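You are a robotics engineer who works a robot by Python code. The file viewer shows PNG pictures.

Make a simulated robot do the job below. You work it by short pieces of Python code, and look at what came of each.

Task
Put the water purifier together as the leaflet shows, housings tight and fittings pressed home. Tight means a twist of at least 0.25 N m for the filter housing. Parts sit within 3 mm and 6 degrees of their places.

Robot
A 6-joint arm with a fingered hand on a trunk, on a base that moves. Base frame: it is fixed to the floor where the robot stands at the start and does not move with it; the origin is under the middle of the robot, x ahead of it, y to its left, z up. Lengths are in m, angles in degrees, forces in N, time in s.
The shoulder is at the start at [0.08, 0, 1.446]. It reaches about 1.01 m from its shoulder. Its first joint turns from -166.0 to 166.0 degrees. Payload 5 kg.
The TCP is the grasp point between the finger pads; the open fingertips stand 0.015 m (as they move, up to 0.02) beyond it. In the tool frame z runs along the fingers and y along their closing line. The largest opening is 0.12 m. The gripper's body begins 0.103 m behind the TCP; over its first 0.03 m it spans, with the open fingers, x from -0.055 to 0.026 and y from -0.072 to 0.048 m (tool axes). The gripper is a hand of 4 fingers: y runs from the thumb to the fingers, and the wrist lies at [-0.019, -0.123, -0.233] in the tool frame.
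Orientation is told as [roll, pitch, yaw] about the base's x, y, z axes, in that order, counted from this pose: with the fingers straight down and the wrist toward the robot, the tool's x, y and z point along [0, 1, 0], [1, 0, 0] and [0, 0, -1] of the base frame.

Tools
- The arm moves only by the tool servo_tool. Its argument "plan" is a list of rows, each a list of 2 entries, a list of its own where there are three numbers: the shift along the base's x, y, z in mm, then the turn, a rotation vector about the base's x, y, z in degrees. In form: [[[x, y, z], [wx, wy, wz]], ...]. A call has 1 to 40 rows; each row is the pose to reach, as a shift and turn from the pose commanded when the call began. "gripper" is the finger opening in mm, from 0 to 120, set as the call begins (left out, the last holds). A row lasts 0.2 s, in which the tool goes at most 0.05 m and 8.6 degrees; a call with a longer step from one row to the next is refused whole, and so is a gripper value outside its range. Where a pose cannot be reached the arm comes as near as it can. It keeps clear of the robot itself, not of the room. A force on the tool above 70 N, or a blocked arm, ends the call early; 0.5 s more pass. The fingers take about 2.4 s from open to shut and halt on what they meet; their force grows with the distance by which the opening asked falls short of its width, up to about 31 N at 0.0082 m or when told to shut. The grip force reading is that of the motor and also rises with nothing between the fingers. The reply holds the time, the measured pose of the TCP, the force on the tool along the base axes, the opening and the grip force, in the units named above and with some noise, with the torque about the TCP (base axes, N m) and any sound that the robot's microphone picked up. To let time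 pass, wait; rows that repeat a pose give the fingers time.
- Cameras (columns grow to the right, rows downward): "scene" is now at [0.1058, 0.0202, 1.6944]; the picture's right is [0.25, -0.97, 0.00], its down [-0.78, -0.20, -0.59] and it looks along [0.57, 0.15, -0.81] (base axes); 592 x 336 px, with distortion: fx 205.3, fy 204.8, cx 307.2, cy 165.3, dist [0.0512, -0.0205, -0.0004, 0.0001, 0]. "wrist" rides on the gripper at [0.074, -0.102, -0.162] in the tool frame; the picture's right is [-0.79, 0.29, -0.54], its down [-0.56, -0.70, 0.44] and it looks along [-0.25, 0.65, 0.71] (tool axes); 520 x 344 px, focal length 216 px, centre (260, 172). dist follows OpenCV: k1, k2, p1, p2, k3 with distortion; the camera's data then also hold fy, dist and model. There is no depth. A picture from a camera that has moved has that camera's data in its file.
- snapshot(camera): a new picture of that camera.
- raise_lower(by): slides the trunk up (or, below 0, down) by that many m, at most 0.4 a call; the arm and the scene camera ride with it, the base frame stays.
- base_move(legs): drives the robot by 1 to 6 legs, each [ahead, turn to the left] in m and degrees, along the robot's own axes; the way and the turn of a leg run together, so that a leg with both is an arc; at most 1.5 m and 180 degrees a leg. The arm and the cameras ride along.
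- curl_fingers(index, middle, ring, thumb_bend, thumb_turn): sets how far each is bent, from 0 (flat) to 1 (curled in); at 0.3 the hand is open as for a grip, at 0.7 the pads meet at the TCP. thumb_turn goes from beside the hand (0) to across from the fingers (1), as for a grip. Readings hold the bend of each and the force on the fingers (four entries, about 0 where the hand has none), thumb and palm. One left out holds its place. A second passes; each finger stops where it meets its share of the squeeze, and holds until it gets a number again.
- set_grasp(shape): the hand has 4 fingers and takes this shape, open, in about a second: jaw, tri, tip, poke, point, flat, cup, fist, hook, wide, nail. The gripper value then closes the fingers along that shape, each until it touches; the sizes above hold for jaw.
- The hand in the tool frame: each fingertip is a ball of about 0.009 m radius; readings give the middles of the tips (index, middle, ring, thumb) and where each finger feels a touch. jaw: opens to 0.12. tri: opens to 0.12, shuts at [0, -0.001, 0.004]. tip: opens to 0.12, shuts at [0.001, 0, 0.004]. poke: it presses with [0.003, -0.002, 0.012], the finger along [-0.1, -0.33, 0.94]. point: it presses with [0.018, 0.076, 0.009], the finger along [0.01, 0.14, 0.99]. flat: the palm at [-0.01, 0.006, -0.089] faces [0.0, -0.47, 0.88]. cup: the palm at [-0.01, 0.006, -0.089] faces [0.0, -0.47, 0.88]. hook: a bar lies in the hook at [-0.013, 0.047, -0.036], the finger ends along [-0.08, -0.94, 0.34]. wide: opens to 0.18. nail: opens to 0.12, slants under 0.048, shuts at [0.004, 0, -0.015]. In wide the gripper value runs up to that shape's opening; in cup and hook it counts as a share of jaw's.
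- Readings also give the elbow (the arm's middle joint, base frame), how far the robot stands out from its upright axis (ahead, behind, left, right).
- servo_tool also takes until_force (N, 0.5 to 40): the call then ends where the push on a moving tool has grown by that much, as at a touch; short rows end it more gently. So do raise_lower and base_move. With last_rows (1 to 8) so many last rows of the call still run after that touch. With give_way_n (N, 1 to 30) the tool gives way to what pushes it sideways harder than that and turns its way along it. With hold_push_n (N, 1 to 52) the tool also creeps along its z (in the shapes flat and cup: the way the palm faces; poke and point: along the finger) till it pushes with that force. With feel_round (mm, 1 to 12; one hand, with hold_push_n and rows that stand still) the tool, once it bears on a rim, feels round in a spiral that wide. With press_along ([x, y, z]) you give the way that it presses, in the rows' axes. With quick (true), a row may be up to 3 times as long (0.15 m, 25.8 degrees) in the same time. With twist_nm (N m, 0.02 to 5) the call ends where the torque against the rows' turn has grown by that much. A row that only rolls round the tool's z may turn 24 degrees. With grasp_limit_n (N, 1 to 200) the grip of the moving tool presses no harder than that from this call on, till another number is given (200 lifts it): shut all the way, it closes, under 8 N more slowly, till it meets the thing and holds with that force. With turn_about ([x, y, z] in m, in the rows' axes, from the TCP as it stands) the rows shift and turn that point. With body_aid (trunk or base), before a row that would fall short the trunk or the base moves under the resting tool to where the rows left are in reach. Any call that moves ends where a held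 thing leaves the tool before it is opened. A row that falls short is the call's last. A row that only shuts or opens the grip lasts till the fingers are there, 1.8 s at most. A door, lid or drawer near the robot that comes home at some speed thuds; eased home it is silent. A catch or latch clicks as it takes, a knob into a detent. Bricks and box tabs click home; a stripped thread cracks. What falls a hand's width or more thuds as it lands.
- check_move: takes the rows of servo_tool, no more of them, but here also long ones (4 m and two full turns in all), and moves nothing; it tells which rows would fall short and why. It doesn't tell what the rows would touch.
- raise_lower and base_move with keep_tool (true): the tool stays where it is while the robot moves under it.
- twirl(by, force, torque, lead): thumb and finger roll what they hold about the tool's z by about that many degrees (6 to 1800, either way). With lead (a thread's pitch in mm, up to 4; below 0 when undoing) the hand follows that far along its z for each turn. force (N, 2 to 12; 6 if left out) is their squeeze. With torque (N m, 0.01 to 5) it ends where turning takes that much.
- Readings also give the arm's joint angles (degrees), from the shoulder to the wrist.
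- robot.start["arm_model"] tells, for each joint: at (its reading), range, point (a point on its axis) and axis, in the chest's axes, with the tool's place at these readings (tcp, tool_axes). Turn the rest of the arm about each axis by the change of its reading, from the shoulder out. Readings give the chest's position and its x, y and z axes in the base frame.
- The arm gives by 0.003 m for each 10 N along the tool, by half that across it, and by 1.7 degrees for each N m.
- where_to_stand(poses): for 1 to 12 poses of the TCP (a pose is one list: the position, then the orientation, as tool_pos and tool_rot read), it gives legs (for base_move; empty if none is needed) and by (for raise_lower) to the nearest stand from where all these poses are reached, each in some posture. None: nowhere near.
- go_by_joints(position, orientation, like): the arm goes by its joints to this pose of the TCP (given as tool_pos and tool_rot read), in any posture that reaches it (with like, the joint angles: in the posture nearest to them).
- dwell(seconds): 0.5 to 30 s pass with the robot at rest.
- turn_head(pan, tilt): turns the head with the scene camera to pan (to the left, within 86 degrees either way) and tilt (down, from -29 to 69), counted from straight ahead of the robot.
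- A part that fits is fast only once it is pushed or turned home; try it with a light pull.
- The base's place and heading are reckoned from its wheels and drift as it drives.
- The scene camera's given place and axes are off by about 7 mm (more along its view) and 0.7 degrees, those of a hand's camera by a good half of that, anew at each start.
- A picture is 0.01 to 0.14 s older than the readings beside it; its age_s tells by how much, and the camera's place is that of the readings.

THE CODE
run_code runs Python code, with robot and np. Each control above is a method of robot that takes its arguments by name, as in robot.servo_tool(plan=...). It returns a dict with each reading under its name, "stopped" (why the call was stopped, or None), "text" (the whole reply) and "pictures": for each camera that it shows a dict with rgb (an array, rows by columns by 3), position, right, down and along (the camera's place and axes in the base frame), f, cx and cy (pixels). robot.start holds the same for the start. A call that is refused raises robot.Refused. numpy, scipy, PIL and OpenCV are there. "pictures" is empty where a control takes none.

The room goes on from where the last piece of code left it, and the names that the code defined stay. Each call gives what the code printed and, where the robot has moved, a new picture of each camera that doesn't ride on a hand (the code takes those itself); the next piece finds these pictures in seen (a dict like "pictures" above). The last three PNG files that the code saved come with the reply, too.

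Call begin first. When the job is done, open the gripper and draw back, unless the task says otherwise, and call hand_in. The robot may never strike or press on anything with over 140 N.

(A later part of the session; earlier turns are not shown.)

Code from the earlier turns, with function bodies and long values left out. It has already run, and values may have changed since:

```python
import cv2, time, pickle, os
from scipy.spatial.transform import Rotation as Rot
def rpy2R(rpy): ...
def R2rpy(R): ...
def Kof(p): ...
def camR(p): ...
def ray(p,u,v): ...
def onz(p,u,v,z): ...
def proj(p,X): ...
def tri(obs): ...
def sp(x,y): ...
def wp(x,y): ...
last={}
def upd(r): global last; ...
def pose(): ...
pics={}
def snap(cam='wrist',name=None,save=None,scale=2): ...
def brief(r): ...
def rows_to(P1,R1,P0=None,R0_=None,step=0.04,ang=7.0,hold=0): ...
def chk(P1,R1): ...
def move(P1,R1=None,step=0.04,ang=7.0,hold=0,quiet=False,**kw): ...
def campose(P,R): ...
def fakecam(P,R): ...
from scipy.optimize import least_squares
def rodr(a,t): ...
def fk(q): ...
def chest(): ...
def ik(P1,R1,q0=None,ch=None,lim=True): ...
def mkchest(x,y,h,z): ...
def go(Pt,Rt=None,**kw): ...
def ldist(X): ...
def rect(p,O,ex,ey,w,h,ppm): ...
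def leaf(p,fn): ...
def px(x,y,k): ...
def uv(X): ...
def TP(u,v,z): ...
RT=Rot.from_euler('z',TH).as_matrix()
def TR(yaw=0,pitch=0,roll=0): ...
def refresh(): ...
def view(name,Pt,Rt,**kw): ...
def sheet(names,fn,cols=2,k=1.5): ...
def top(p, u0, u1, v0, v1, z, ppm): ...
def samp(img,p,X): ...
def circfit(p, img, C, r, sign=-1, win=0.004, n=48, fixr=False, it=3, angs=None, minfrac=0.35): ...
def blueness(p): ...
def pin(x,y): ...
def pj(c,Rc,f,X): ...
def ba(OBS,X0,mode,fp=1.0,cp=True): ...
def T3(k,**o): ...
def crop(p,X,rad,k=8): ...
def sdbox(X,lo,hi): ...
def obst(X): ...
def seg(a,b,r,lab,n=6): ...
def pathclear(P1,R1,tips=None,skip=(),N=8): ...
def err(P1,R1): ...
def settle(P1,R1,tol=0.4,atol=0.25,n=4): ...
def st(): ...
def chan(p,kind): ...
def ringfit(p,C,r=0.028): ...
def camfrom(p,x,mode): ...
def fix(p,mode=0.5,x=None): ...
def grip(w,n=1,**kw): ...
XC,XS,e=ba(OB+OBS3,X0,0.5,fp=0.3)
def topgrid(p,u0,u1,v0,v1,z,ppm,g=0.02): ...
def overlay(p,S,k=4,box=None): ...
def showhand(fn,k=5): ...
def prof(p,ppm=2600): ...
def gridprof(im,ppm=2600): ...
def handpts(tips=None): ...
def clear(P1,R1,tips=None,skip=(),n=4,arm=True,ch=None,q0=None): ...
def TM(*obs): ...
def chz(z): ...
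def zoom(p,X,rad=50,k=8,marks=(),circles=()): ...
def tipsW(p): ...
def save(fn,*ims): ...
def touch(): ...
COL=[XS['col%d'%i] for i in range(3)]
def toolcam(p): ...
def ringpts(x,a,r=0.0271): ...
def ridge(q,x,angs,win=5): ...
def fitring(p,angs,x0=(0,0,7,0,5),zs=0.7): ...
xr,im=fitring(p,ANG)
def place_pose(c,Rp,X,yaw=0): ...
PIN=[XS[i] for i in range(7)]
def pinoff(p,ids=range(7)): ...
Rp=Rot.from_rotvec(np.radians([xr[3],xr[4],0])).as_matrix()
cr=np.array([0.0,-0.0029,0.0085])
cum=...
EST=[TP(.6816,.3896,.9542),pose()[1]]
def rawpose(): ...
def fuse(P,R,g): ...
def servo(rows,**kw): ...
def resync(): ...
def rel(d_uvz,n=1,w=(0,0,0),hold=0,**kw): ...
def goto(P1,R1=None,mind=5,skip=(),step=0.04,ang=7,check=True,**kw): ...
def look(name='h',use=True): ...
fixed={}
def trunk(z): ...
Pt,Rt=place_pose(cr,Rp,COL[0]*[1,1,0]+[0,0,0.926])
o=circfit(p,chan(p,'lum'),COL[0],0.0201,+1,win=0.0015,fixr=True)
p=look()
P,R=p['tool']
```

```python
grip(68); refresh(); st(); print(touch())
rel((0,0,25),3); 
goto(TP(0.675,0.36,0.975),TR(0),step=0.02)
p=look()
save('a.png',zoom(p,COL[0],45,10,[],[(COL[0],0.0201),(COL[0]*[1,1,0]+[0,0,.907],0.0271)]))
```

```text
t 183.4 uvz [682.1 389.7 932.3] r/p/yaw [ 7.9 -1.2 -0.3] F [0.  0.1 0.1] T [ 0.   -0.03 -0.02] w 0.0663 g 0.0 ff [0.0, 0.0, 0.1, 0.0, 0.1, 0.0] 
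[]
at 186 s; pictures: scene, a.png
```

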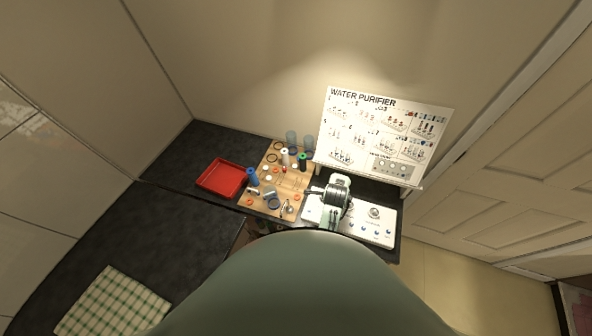

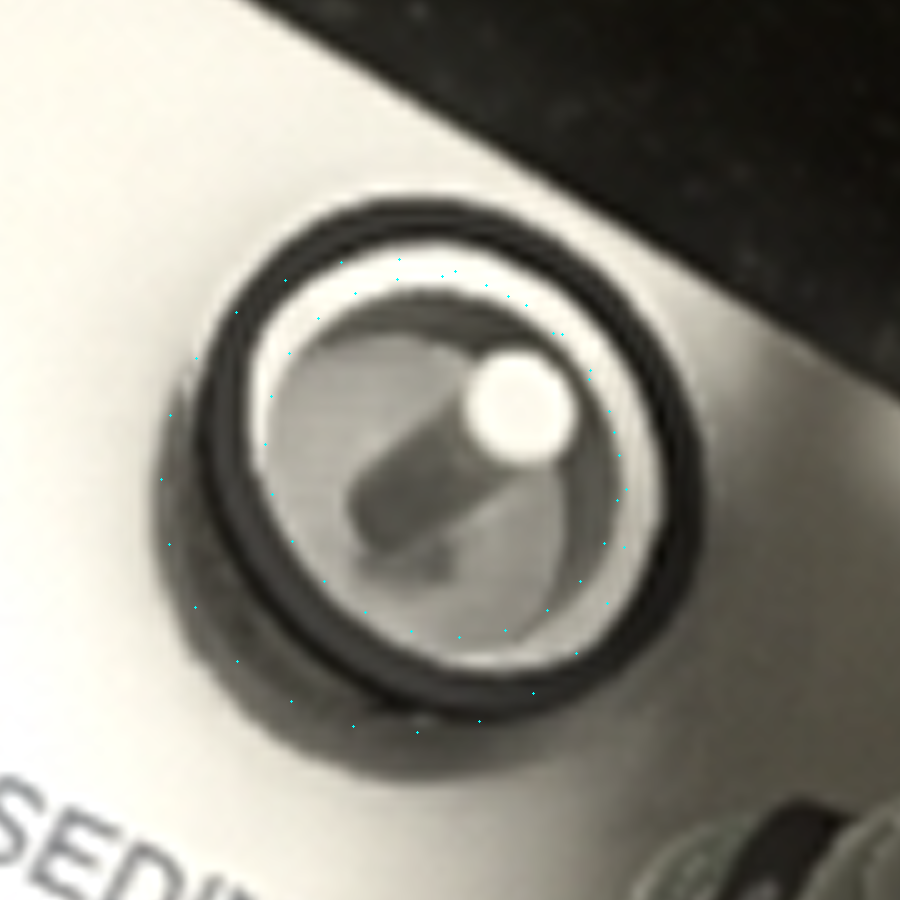

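```python
look('r1')
goto(TP(0.66,0.27,0.97),TR(20),step=0.03); look('r2')
goto(TP(0.62,0.33,0.98),TR(-20),step=0.03); look('r3')
def fitringW(ps,X,x0=(0,0,0,0,0),angs=range(0,360,8),r=0.0271):
    qs=[]
    for p in ps:
        q=dict(p); q['position']=RT.T@(p['position']-X)
        for k in ['right','down','along']: q[k]=RT.T@p[k]
        qs.append(q)
    x=np.array(x0,float)
    for it in range(4):
        Es=[[e for e in ridge(q,x,angs,4 if it==0 else 2) if e[3]>1.0] for q in qs]
        def f(x):
            return np.concatenate([((proj(q,ringpts(x,np.array([e[0] for e in E]),r))-[e[1] for e in E])*[e[2] for e in E]).sum(1)/0.25 for q,E in zip(qs,Es)])
        o=least_squares(f,x,loss='cauchy');x=o.x
    print('ring',x.round(2),[len(E) for E in Es],np.median(np.abs(o.fun))*.25)
    ims=[]
    for q in qs:
        im=crop(q,np.zeros(3),40,6).copy();q0=proj(q,[0,0,0])[0]
        for c in proj(q,ringpts(x,np.linspace(0,6.28,40),r)): cv2.circle(im,tuple(((c-q0+40)*6).round().astype(int)),1,(0,255,255),-1)
        ims.append(im)
    return x,ims
x,ims=fitringW([fixed[n] for n in ['r1','r2','r3']],COL[0]); save('a.png',*ims)
```

```text
ring [ 1.55 -1.53  0.01  1.44  5.28] [45, 45, 45] 0.4120239347083969
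at 190 s; pictures: scene, a.png
```

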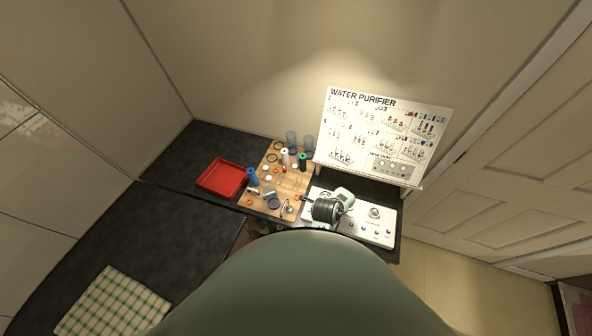

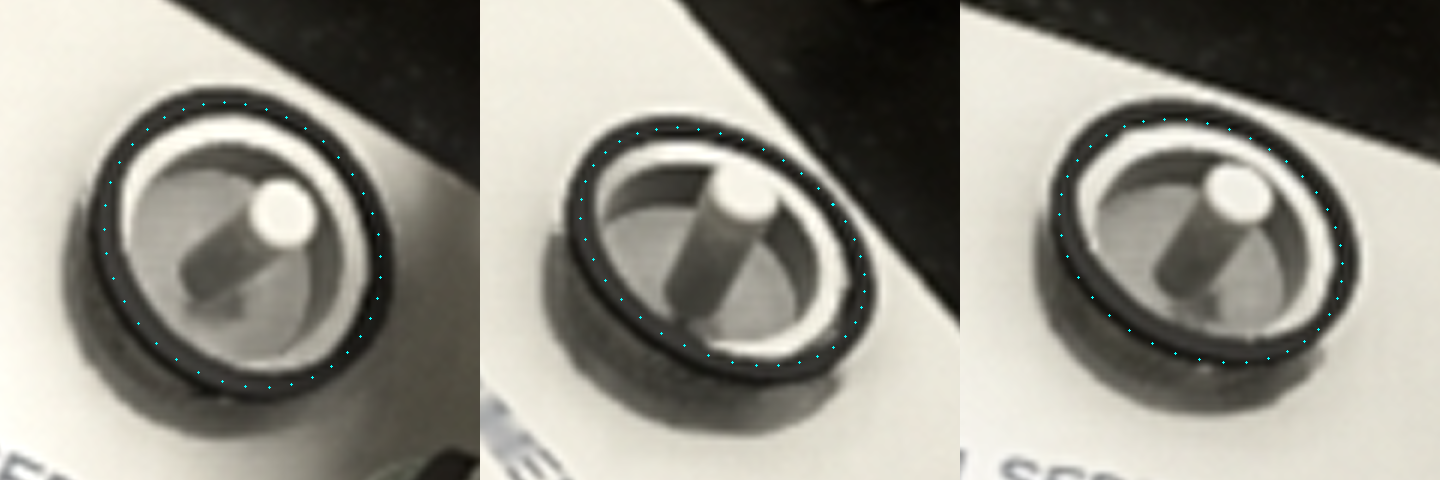

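```python
def shifted(p,d):
    q=dict(p); q['position']=p['position']-d; q['tool']=(p['tool'][0]-d,p['tool'][1]); return q
ps=[]
for n in ['r1','r2','r3']:
    p=fixed[n]; o=circfit(p,chan(p,'lum'),COL[0],0.0201,+1,win=0.002,fixr=True,angs=np.arange(-75,60,4))
    o2=circfit(p,chan(p,'lum'),COL[0]*[1,1,0]+[0,0,.9355],0.006,-1,win=0.002)
    print(n,uv(o[0]-COL[0])*1000,o[2:],uv(o2[0]-COL[0])*1000,o2[1:],pinoff(p))
    ps.append(shifted(p,o[0]-COL[0]))
x,ims=fitringW(ps,COL[0],x); save('a.png',*ims)
```

```text
r1 [-1.1297 -0.6415  0.    ] (np.float64(0.10165708468983826), np.float64(1.0)) [ 0.5239 -1.328  15.9615] (np.float64(0.006030346571101903), np.float64(0.08918830607588862), np.float64(1.0)) [(0, array([-1., -1.])), (1, array([-1. , -0.9])), (2, array([-1.1, -0.7]))]
r2 [-2.4624 -1.3387  0.    ] (np.float64(0.1054476296457399), np.float64(0.7647058823529411)) [-0.0286 -0.0629 15.9615] (np.float64(0.006133703204118363), np.float64(0.19104619868434441), np.float64(0.8958333333333334)) [(0, array([-2.2, -1.4])), (1, array([-2.2, -1.3])), (2, array([-2.1, -1.2])), (3, array([-2.2, -1.1]))]
r3 [ 0.4712 -1.1671  0.    ] (np.float64(0.10287263455677556), np.float64(1.0)) [ 2.3479 -1.8021 15.9615] (np.float64(0.005992213598753398), np.float64(0.2065394916267575), np.float64(1.0)) [(0, array([ 0.6, -1. ])), (1, array([ 0.4, -1.1]))]
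ring [ 2.61 -0.8   0.74  2.51  6.06] [45, 45, 45] 0.10439241517222425
at 190 s; pictures: a.png
```

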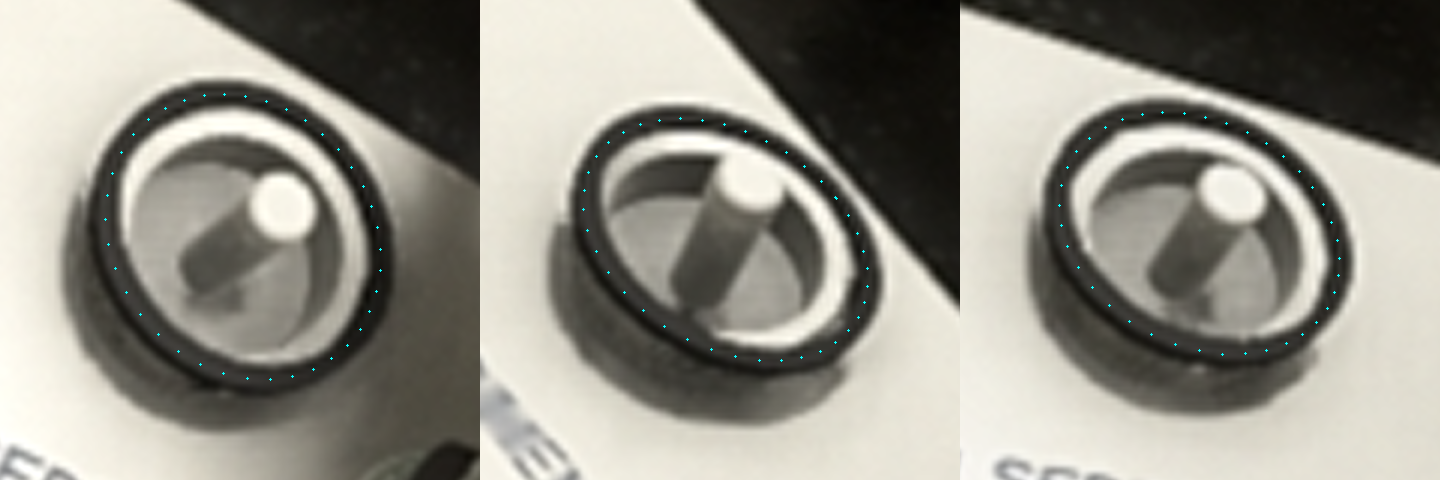

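```python
def servo(rows,**kw):
    r=upd(robot.servo_tool(plan=rows,**kw)); P,R=rawpose()
    d,w=np.array(rows[-1][0])/1000,np.radians(rows[-1][1])
    special=r['stopped'] or any(k in kw for k in('hold_push_n','give_way_n','turn_about','feel_round'))
    if special: EST[0],EST[1]=P,R; EST[2]=1.0
    else:
        EST[0]=EST[0]+d; EST[1]=Rot.from_rotvec(w).as_matrix()@EST[1]
        m=np.linalg.norm(d)+0.3*np.linalg.norm(w)
        if m>1e-6:
            EST[2]+=0.3+min(4,(m/0.04)**2)          # variance in units of one reading's variance
            if len(rows)>1 and rows[-1]==rows[-2]:
                g=EST[2]/(EST[2]+1.5); fuse(P,R,g); EST[2]*=1-g
    return r
EST.append(3.0)
def look(name='h'):
    p=snap(name=name); p['tips']=np.array(last['fingertips']); q=fix(p)
    P,R=q['tool']
    if np.linalg.norm(P-EST[0])>0.004: EST[2]=100
    g=EST[2]/(EST[2]+0.6); fuse(P,R,g); EST[2]=max(0.3,EST[2]*(1-g)); dR=EST[1]@R.T
    q['position']=EST[0]+dR@(q['position']-P)
    for k in ['right','down','along']: q[k]=dR@q[k]
    q['tool']=(EST[0].copy(),EST[1].copy())
    fixed[name]=q
    return q
def reg(p,name=None):
    # register the picture and the pose estimate on the manifold's port rings
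    o=pinoff(p)
    if not o: print('no pins'); return p
    w=np.array([1/np.linalg.norm(PIN[i]-p['tool'][0])**2 for i,_ in o]); d=np.average([a for _,a in o],0,w)
    d=TP(d[0]/1000,d[1]/1000,0); EST[0]=EST[0]-d; print('reg',o); q=shifted(p,d)
    if name: fixed[name]=q
    return q
def atz(X,z): return np.array([X[0],X[1],z])
grip(72)
goto(atz(COL[0],0.965),TR(-18),step=0.02); p=reg(look())
goto(atz(COL[0],0.9235),TR(-18),step=0.01,skip=['c1']); p=reg(look()); st(); print(uv(EST[0])*1000,touch())
a=zoom(p,COL[0],50,7,tipsW(p))
y=RT.T@TR(-18)[:,1]
rel(-7.5*y,8,until_force=1.8); refresh(); st(); print(touch())
p=look(); save('a.png',a,zoom(p,COL[0],50,7,tipsW(p)))
```

```text
reg [(0, array([ 0.2, -1.4])), (1, array([ 0.3, -0.8])), (2, array([ 0.2, -0.7])), (3, array([ 0.3, -0.4])), (4, array([ 0. , -0.9]))]
reg [(0, array([-1.1, -1.1])), (1, array([-1.1, -0.4])), (2, array([-1.2, -0.3])), (3, array([-1.1,  0. ]))]
t 194.7 uvz [678.7 390.1 924.6] r/p/yaw [ -0.2  -0.3 -18. ] F [ 0.3 -0.3 -0.1] T [ 0.01 -0.03 -0.01] w 0.0701 g 0.1 ff [0.1, 0.1, 0.0, 0.0, 0.1, 0.1] 
[680.3392 390.6966 924.4048] []
t 197.1 uvz [673.4 393.2 922.2] r/p/yaw [ -0.2  -0.3 -18. ] F [-0.2 -0.1  0. ] T [ 0.02 -0.01 -0.01] w 0.0701 g 0.1 ff [0.0, 0.1, 0.0, 0.0, 0.0, 0.1] 
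[]
at 197 s; pictures: scene, a.png
```

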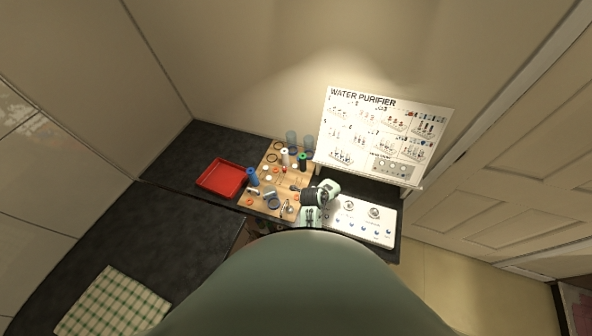

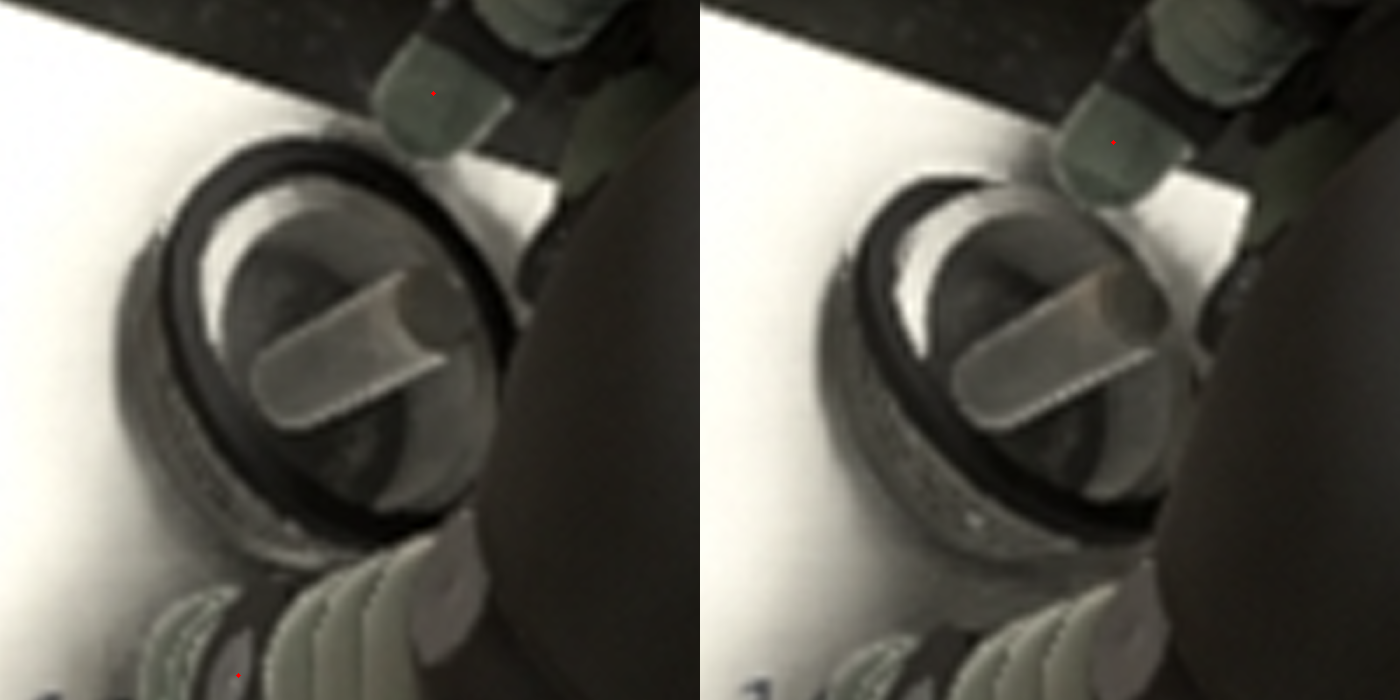

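```python
rel((3,-1,0),1); rel((0,0,40),4,hold=1); refresh()
goto(TP(0.70,0.33,0.975),TR(-18),step=0.03); a=reg(look('r1'),'r1')
goto(TP(0.66,0.27,0.97),TR(20),step=0.03); b=reg(look('r2'),'r2')
x,ims=fitringW([a,b],COL[0],[2,-1,-5,6,15],angs=range(70,260,6)); save('a.png',*ims)
```

```text
no pins
reg [(0, array([-0.1, -0.9])), (1, array([-0., -1.])), (2, array([-0.2, -1.1])), (3, array([-0.3, -1.3])), (4, array([-0.6, -1.6]))]
ring [ 0.72 -0.66 -1.93  5.91 20.09] [32, 32] 0.2430375041535603
at 203 s; pictures: scene, a.png
```

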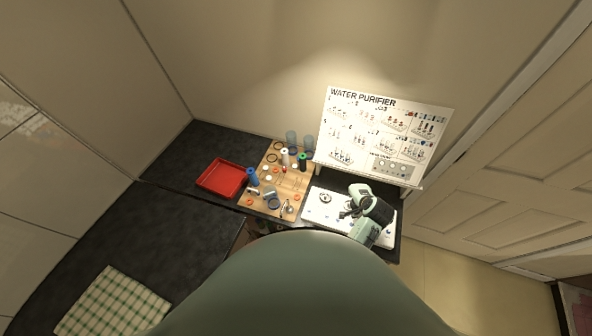

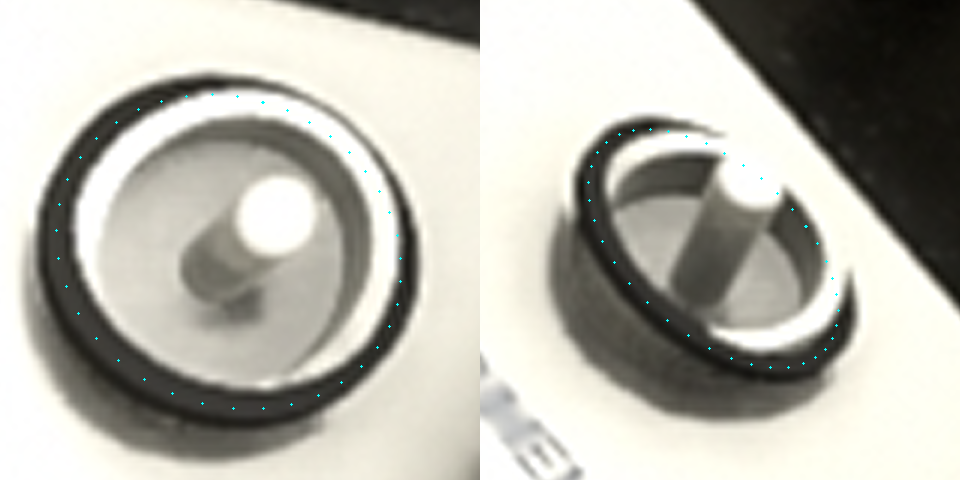

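```python
grip(56); refresh(); th=np.array(last['fingertips'][3]); print(th)
Rt=TR(-16); tgt=atz(COL[0],0)-0.0248*Rt[:,1]
goto(atz(tgt,0.965)-Rt@th,Rt,step=0.025); p=reg(look())
goto(atz(tgt,0.943)-Rt@th,Rt,step=0.01,skip=['c1']); p=reg(look()); st(); a=zoom(p,COL[0],55,6,tipsW(p))
rel((0,0,-15),10,until_force=2.5); refresh(); st(); print(touch())
p=look(); print([uv(t)*1000 for t in tipsW(p)]); save('a.png',a,zoom(p,COL[0],55,6,tipsW(p)))
```

```text
[-0.0004 -0.0383  0.0044]
no pins
no pins
t 209.1 uvz [691.3 385.4 948.8] r/p/yaw [ -0.1   0.1 -15.8] F [-0.3 -0.  -0.1] T [ 0.02 -0.    0.02] w 0.0564 g 0.1 ff [0.1, 0.0, 0.0, 0.1, 0.0, 0.0] 
t 212.0 uvz [691.6 388.4 938.2] r/p/yaw [ -0.1   0.3 -16.3] F [0.1 0.5 1.5] T [-0.03  0.06 -0.02] w 0.0564 g 0.1 ff [0.0, 0.1, 0.0, 0.1, 1.7, 0.0] 
['touch: [-, -, -, [-0.0004, -0.0369, 0.0134]]']
[array([726.2991, 378.2837, 933.0653]), array([655.2949, 398.0471, 934.0635])]
at 212 s; pictures: scene, a.png
```

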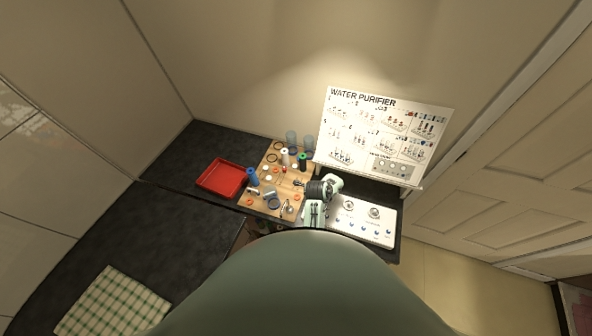

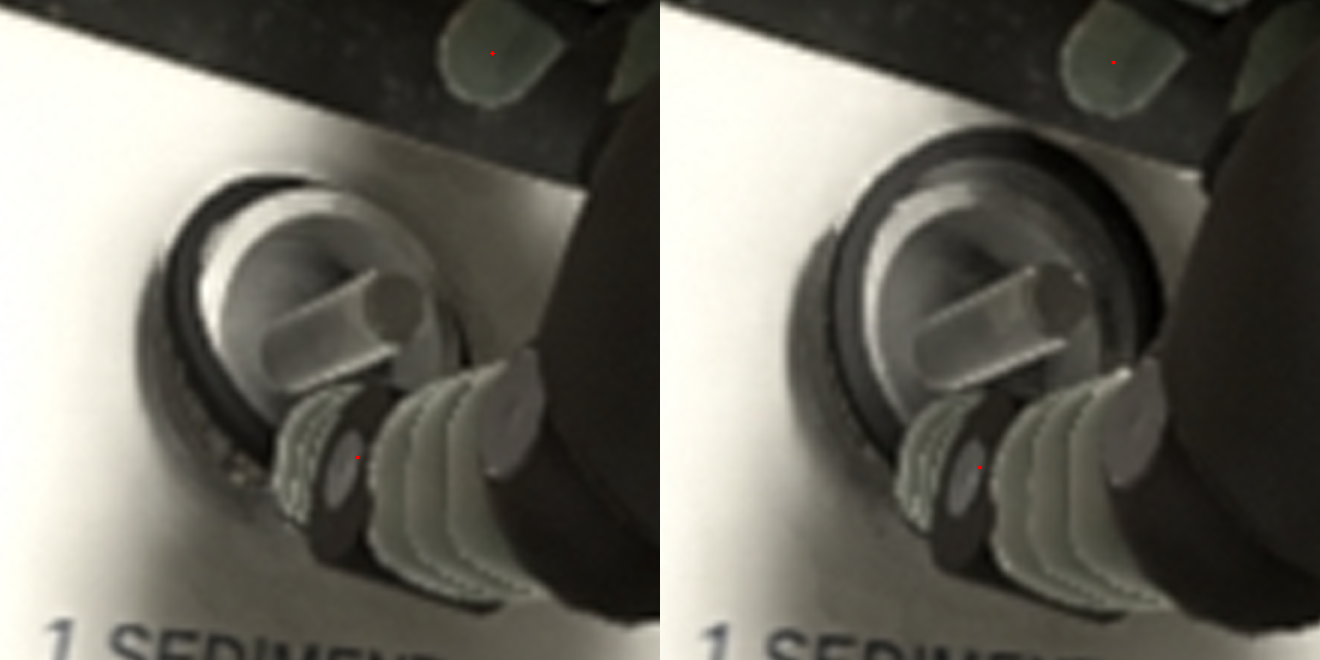

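```python
def regcol(p,i,angs=np.arange(20,130,3)):
    o=circfit(p,chan(p,'lum'),COL[i],0.0201,+1,win=0.002,fixr=True,angs=angs)
    print('collar',uv(o[0]-COL[i])*1000,o[2:]); return shifted(p,o[0]-COL[i])
q=regcol(p,0,np.arange(-30,130,3))
C=atz(COL[0],0.922)+TP(.004,-.001,0)
o=circfit(q,chan(q,'lum'),C,0.0295,+1,win=0.004,fixr=True,angs=np.arange(-20,100,3)); print(uv(o[0]-COL[0])*1000,o[1:])
save('a.png',zoom(q,COL[0],45,10,tipsW(q),[(COL[0],0.0201),(o[0],0.0295)]))
```

```text
collar [ 0.1731 -0.3021  0.    ] (np.float64(0.09336926859063177), np.float64(0.7222222222222222))
[ 3.0583 -0.8797  2.4615] (0.0295, np.float64(0.39507518183391765), np.float64(0.75))
at 212 s; pictures: a.png
```

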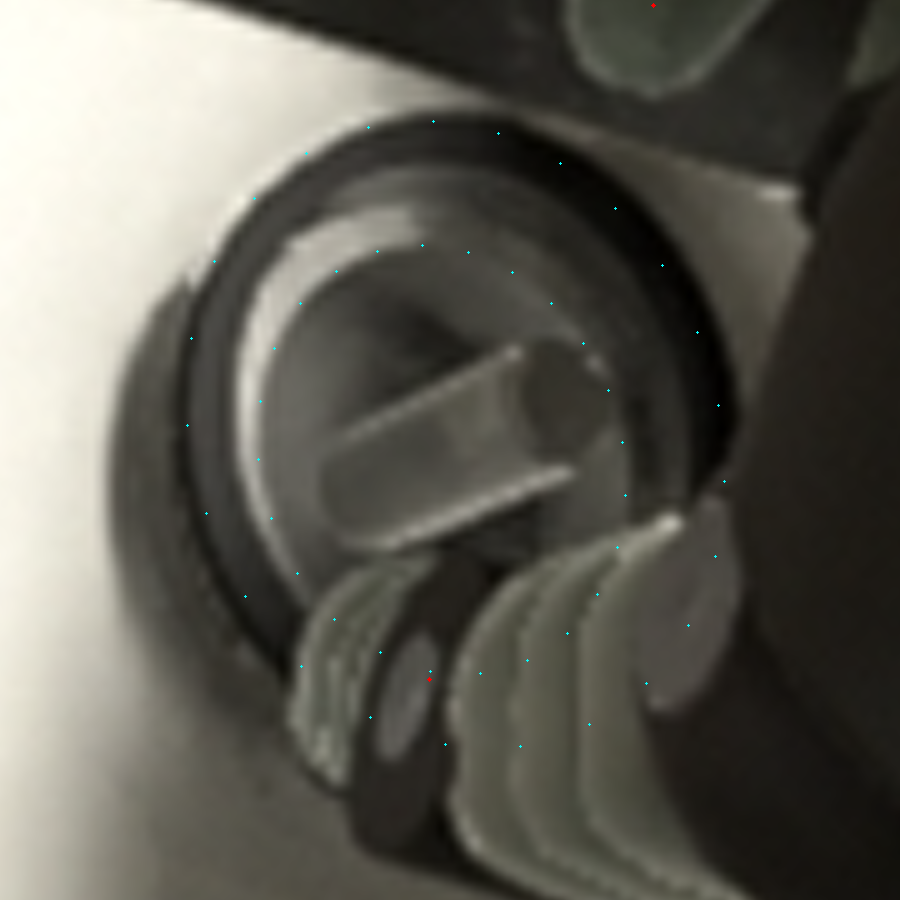

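```python
ims=[]; y=RT.T@EST[1][:,1]
for k in range(2):
    rel(-1.7*y,2,hold=1); refresh(); st(); print(touch()); p=look()
    try: q=regcol(p,0,np.arange(-30,130,3))
    except Exception as e: q=p
    ims.append(zoom(q,COL[0],45,8,tipsW(q),[(COL[0],0.0201),(atz(COL[0],0.922),0.0295)]))
save('a.png',*ims)
```

```text
t 213.2 uvz [690.3 388.3 938.3] r/p/yaw [ -0.1   0.2 -16.3] F [-0.  -0.1  1.1] T [ 0.03  0.03 -0.02] w 0.0558 g 0.1 ff [0.0, 0.0, 0.1, 0.0, 0.8, 0.0] 
['touch: [-, -, -, [-0.0006, -0.0349, 0.0118]]']
collar [ 0.6397 -0.5096  0.    ] (np.float64(0.09626858018365117), np.float64(0.7777777777777778))
t 214.7 uvz [687.9 386.9 937.6] r/p/yaw [ -0.1   0.2 -16.3] F [-0.2  0.1  0.6] T [ 0.01  0.03 -0.01] w 0.0564 g 0.0 ff [0.1, 0.0, 0.0, 0.0, 0.4, 0.0] 
['touch: [-, -, -, [0.0002, -0.0356, 0.0131]]']
collar [-0.0688 -0.4934  0.    ] (np.float64(0.3054944016039965), np.float64(0.5740740740740741))
at 215 s; pictures: scene, a.png
```

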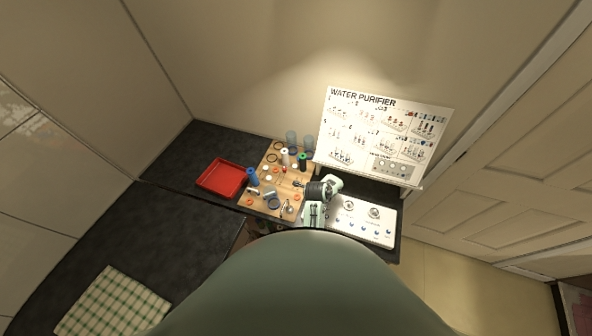

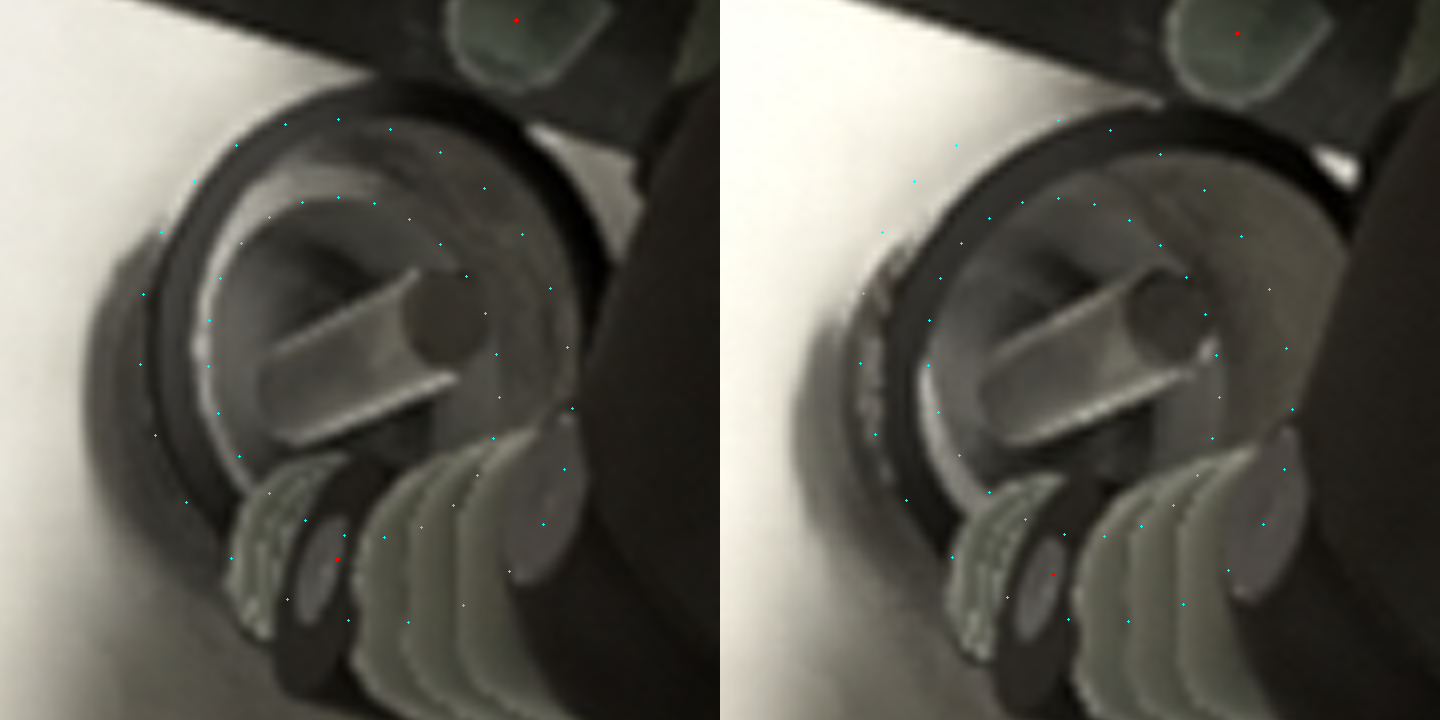

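```python
rel((0,0,4),4); rel((0,0,26),4,hold=1); refresh()
goto(TP(0.66,0.30,0.975),TR(0),step=0.03); a=reg(look('r1'),'r1')
goto(TP(0.66,0.25,0.97),TR(20),step=0.03); b=reg(look('r2'),'r2')
save('a.png',zoom(a,COL[0],40,8),zoom(b,COL[0],40,8))
```

```text
reg [(0, array([ 0.2, -1.6])), (1, array([ 0.2, -1.6])), (2, array([ 0.1, -1.6])), (3, array([ 0., -1.])), (4, array([-0.1, -1.7]))]
reg [(0, array([0.8, 0.1])), (1, array([1., 0.])), (2, array([0.9, 0.1])), (3, array([ 0.9, -0.1])), (4, array([ 0.8, -0.2]))]
at 221 s; pictures: scene, a.png
```

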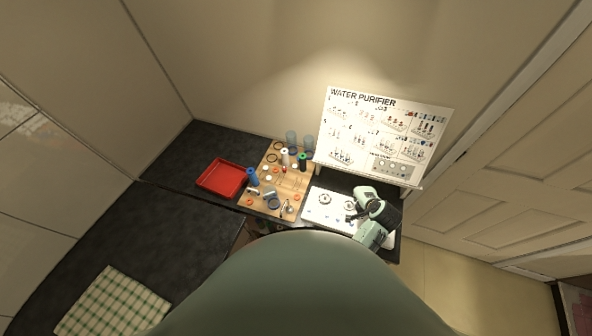

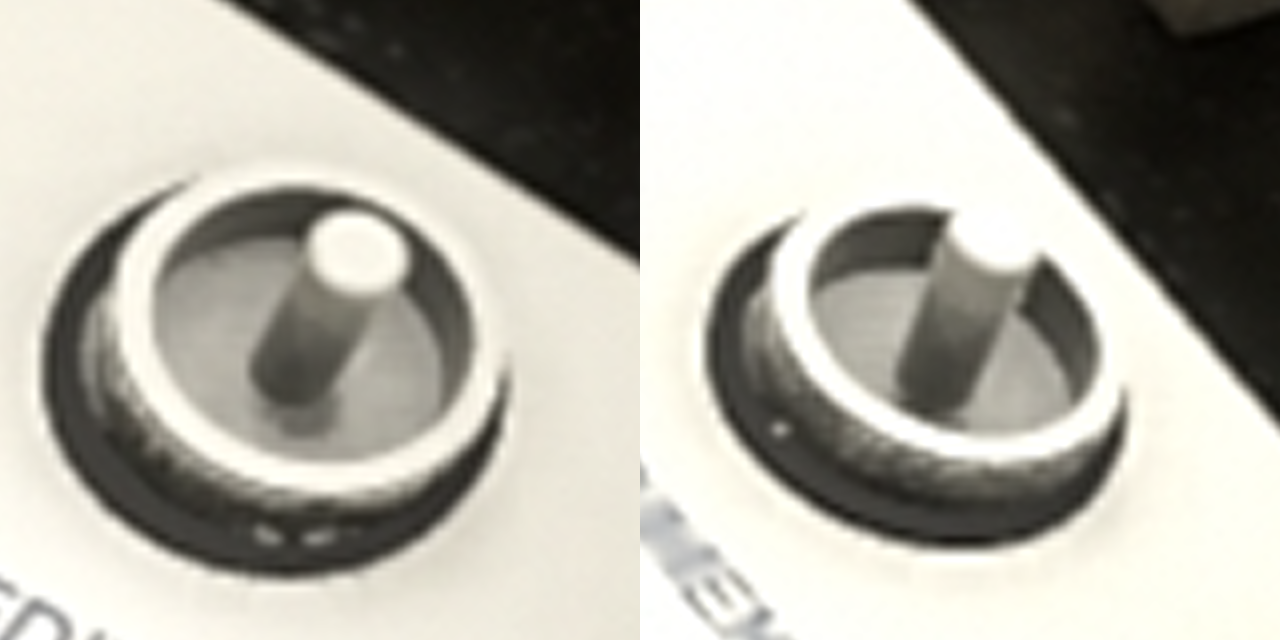

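```python
def ringseat(p,i,z=0.9065):
    o=circfit(p,chan(p,'lum'),atz(COL[i],z),0.0298,+1,win=0.003,angs=np.arange(60,270,4)); 
    return (uv(o[0]-COL[i])*1000)[:2].round(1),round(o[1]*1000,1),round(o[2],2)
print(ringseat(a,0),ringseat(b,0))
save('b.png',zoom(a,COL[0],40,8,[],[(atz(COL[0],.9065),.0298)]),zoom(b,COL[0],40,8,[],[(atz(COL[0],.9065),.0298)]))
grip(66)
goto(TP(0.66,0.40,1.06),TR(10))
goto(TP(0.70,0.60,1.07),TR(20))
trunk(1.45)
goto(TP(0.81,0.73,1.06),TR(25))
goto(TP(0.830,0.738,0.925),TR(25),step=0.025); st()
p=look(); o=ringfit(p,TP(.830,.738,.8747),0.027); print(uv(o[0])*1000,o[1:],uv(p['tool'][0])*1000,[uv(t)*1000 for t in tipsW(p)])
save('a.png',zoom(p,TP(.83,.738,.89),70,6,tipsW(p),[(o[0],0.027)]))
```

```text
(array([-2.2,  0.3]), np.float64(29.3), np.float64(0.12)) (array([-2. , -0.3]), np.float64(29.8), np.float64(0.11))
t 233.1 uvz [833.2 737.4 924.6] r/p/yaw [ 0.4  0.  24.9] F [-0.4 -0.1  0.1] T [-0.    0.01 -0.01] w 0.0639 g 0.0 ff [0.0, 0.0, 0.0, 0.0, 0.0, 0.0] 
[828.3891 738.1757 874.7   ] (np.float64(0.02714366682218699), np.float64(0.15705002198840995), np.float64(0.7708333333333334), np.float64(0.005799328081278837)) [833.0269 737.6046 924.8117] [array([870.8951, 755.5308, 920.7683]), array([793.8794, 719.8003, 920.3598])]
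at 233 s; pictures: scene, b.png, a.png
```

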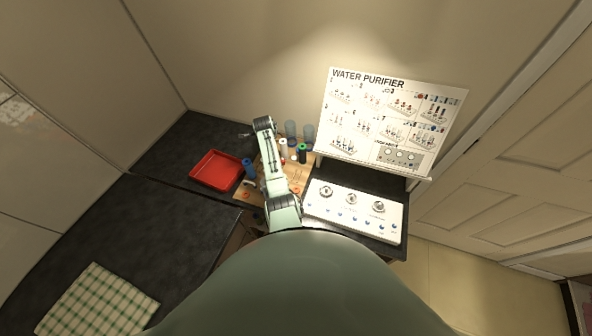

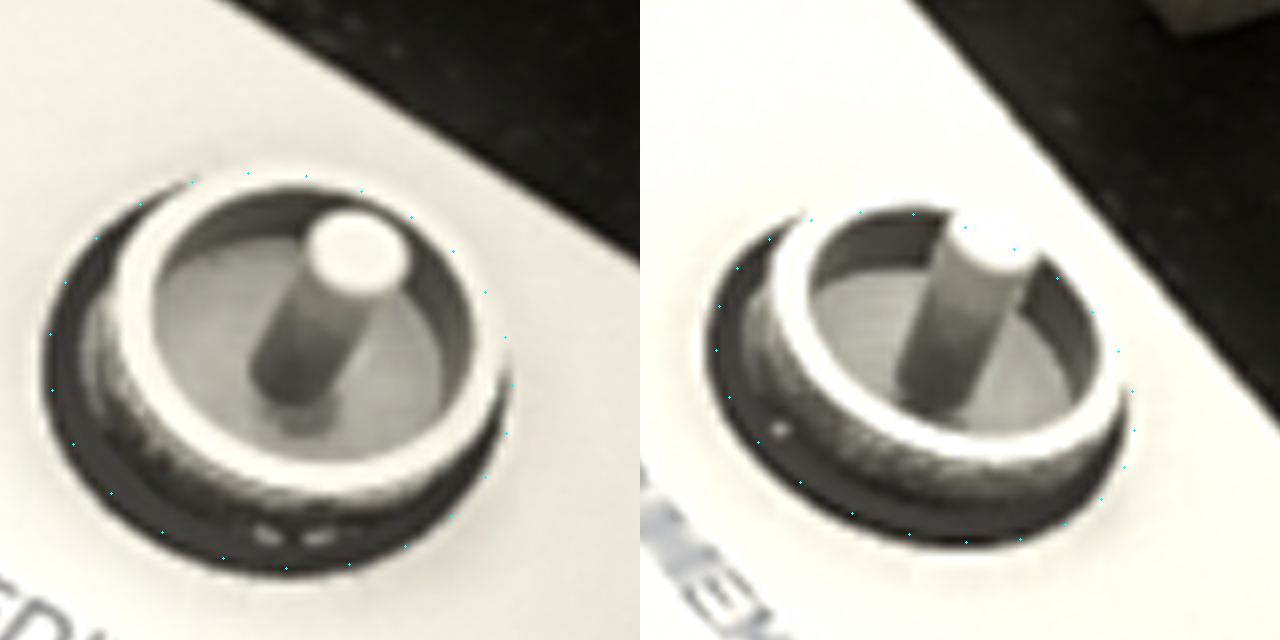

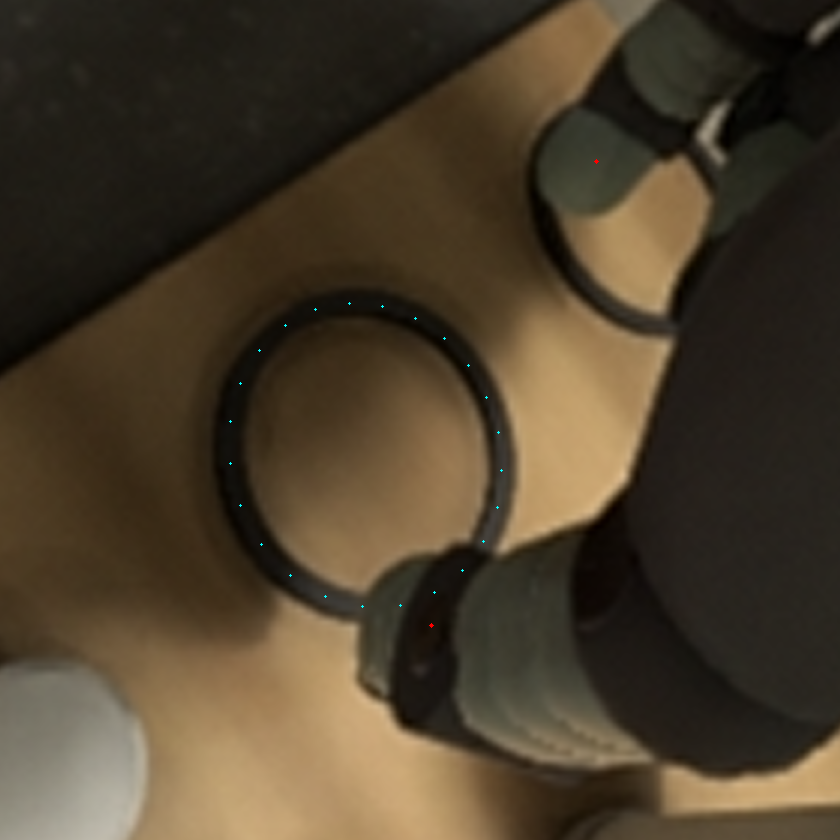

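```python
def down_touch(dz,n=None,f=2.5):
    r=rel((0,0,-dz),n or max(2,int(dz/2)),until_force=f); refresh(); st(); print(touch()); return r
grip(68)
goto(TP(0.830,0.7385,0.894),TR(25),step=0.01,skip=['table']); p=look(); o=ringfit(p,TP(.830,.738,.8747),0.027); print(uv(o[0])*1000,uv(EST[0])*1000)
down_touch(14)
r=grip(40,1,grasp_limit_n=4,hold_push_n=3); resync(); st(); print(last['fingertips'],touch())
p=look(); a=zoom(p,TP(.83,.738,.88),60,6,tipsW(p))
rel((0,0,10),4,hold=1); refresh(); st(); print(last['fingertips'],touch())
p=look(); save('a.png',a,zoom(p,TP(.83,.738,.89),60,6,tipsW(p)))
```

```text
[827.4166 736.5083 874.7   ] [828.2266 738.6814 894.7134]
t 237.5 uvz [828.  739.9 888.3] r/p/yaw [-0.2  0.  25.1] F [-0.4  0.3  1.8] T [ 0.   -0.11  0.  ] w 0.0706 g 0.1 ff [2.0, 0.0, 0.0, 0.0, 0.0, 0.0] 
['touch: [[0.0041, 0.0481, 0.0148], -, -, -]']
t 239.1 uvz [827.8 739.9 888.3] r/p/yaw [-0.2 -0.3 25. ] F [0.7 0.  3.4] T [-0.01 -0.06 -0.01] w 0.0426 g 4.3 ff [2.7, 0.0, 0.1, 0.1, 1.9, 0.1] 
[[-0.0002, 0.0286, 0.0034], [-0.0122, -0.004, -0.0642], [-0.0328, -0.0063, -0.073], [0.0006, -0.0297, 0.0033]] ['touch: [[0.0011, 0.0286, 0.0129], -, -, [-0.0004, -0.0296, 0.012]]']
t 241.1 uvz [828.3 741.6 893.4] r/p/yaw [-0.3  0.  25.2] F [-0.1  0.5  0.4] T [0.04 0.02 0.  ] w 0.0397 g 0.1 ff [0.0, 0.1, 0.1, 0.0, 0.1, 0.0] 
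[[0.0001, 0.0295, 0.0047], [-0.0105, -0.0049, -0.0558], [-0.0334, -0.0089, -0.0653], [0.0, -0.0305, 0.0036]] []
at 241 s; pictures: scene, a.png
```

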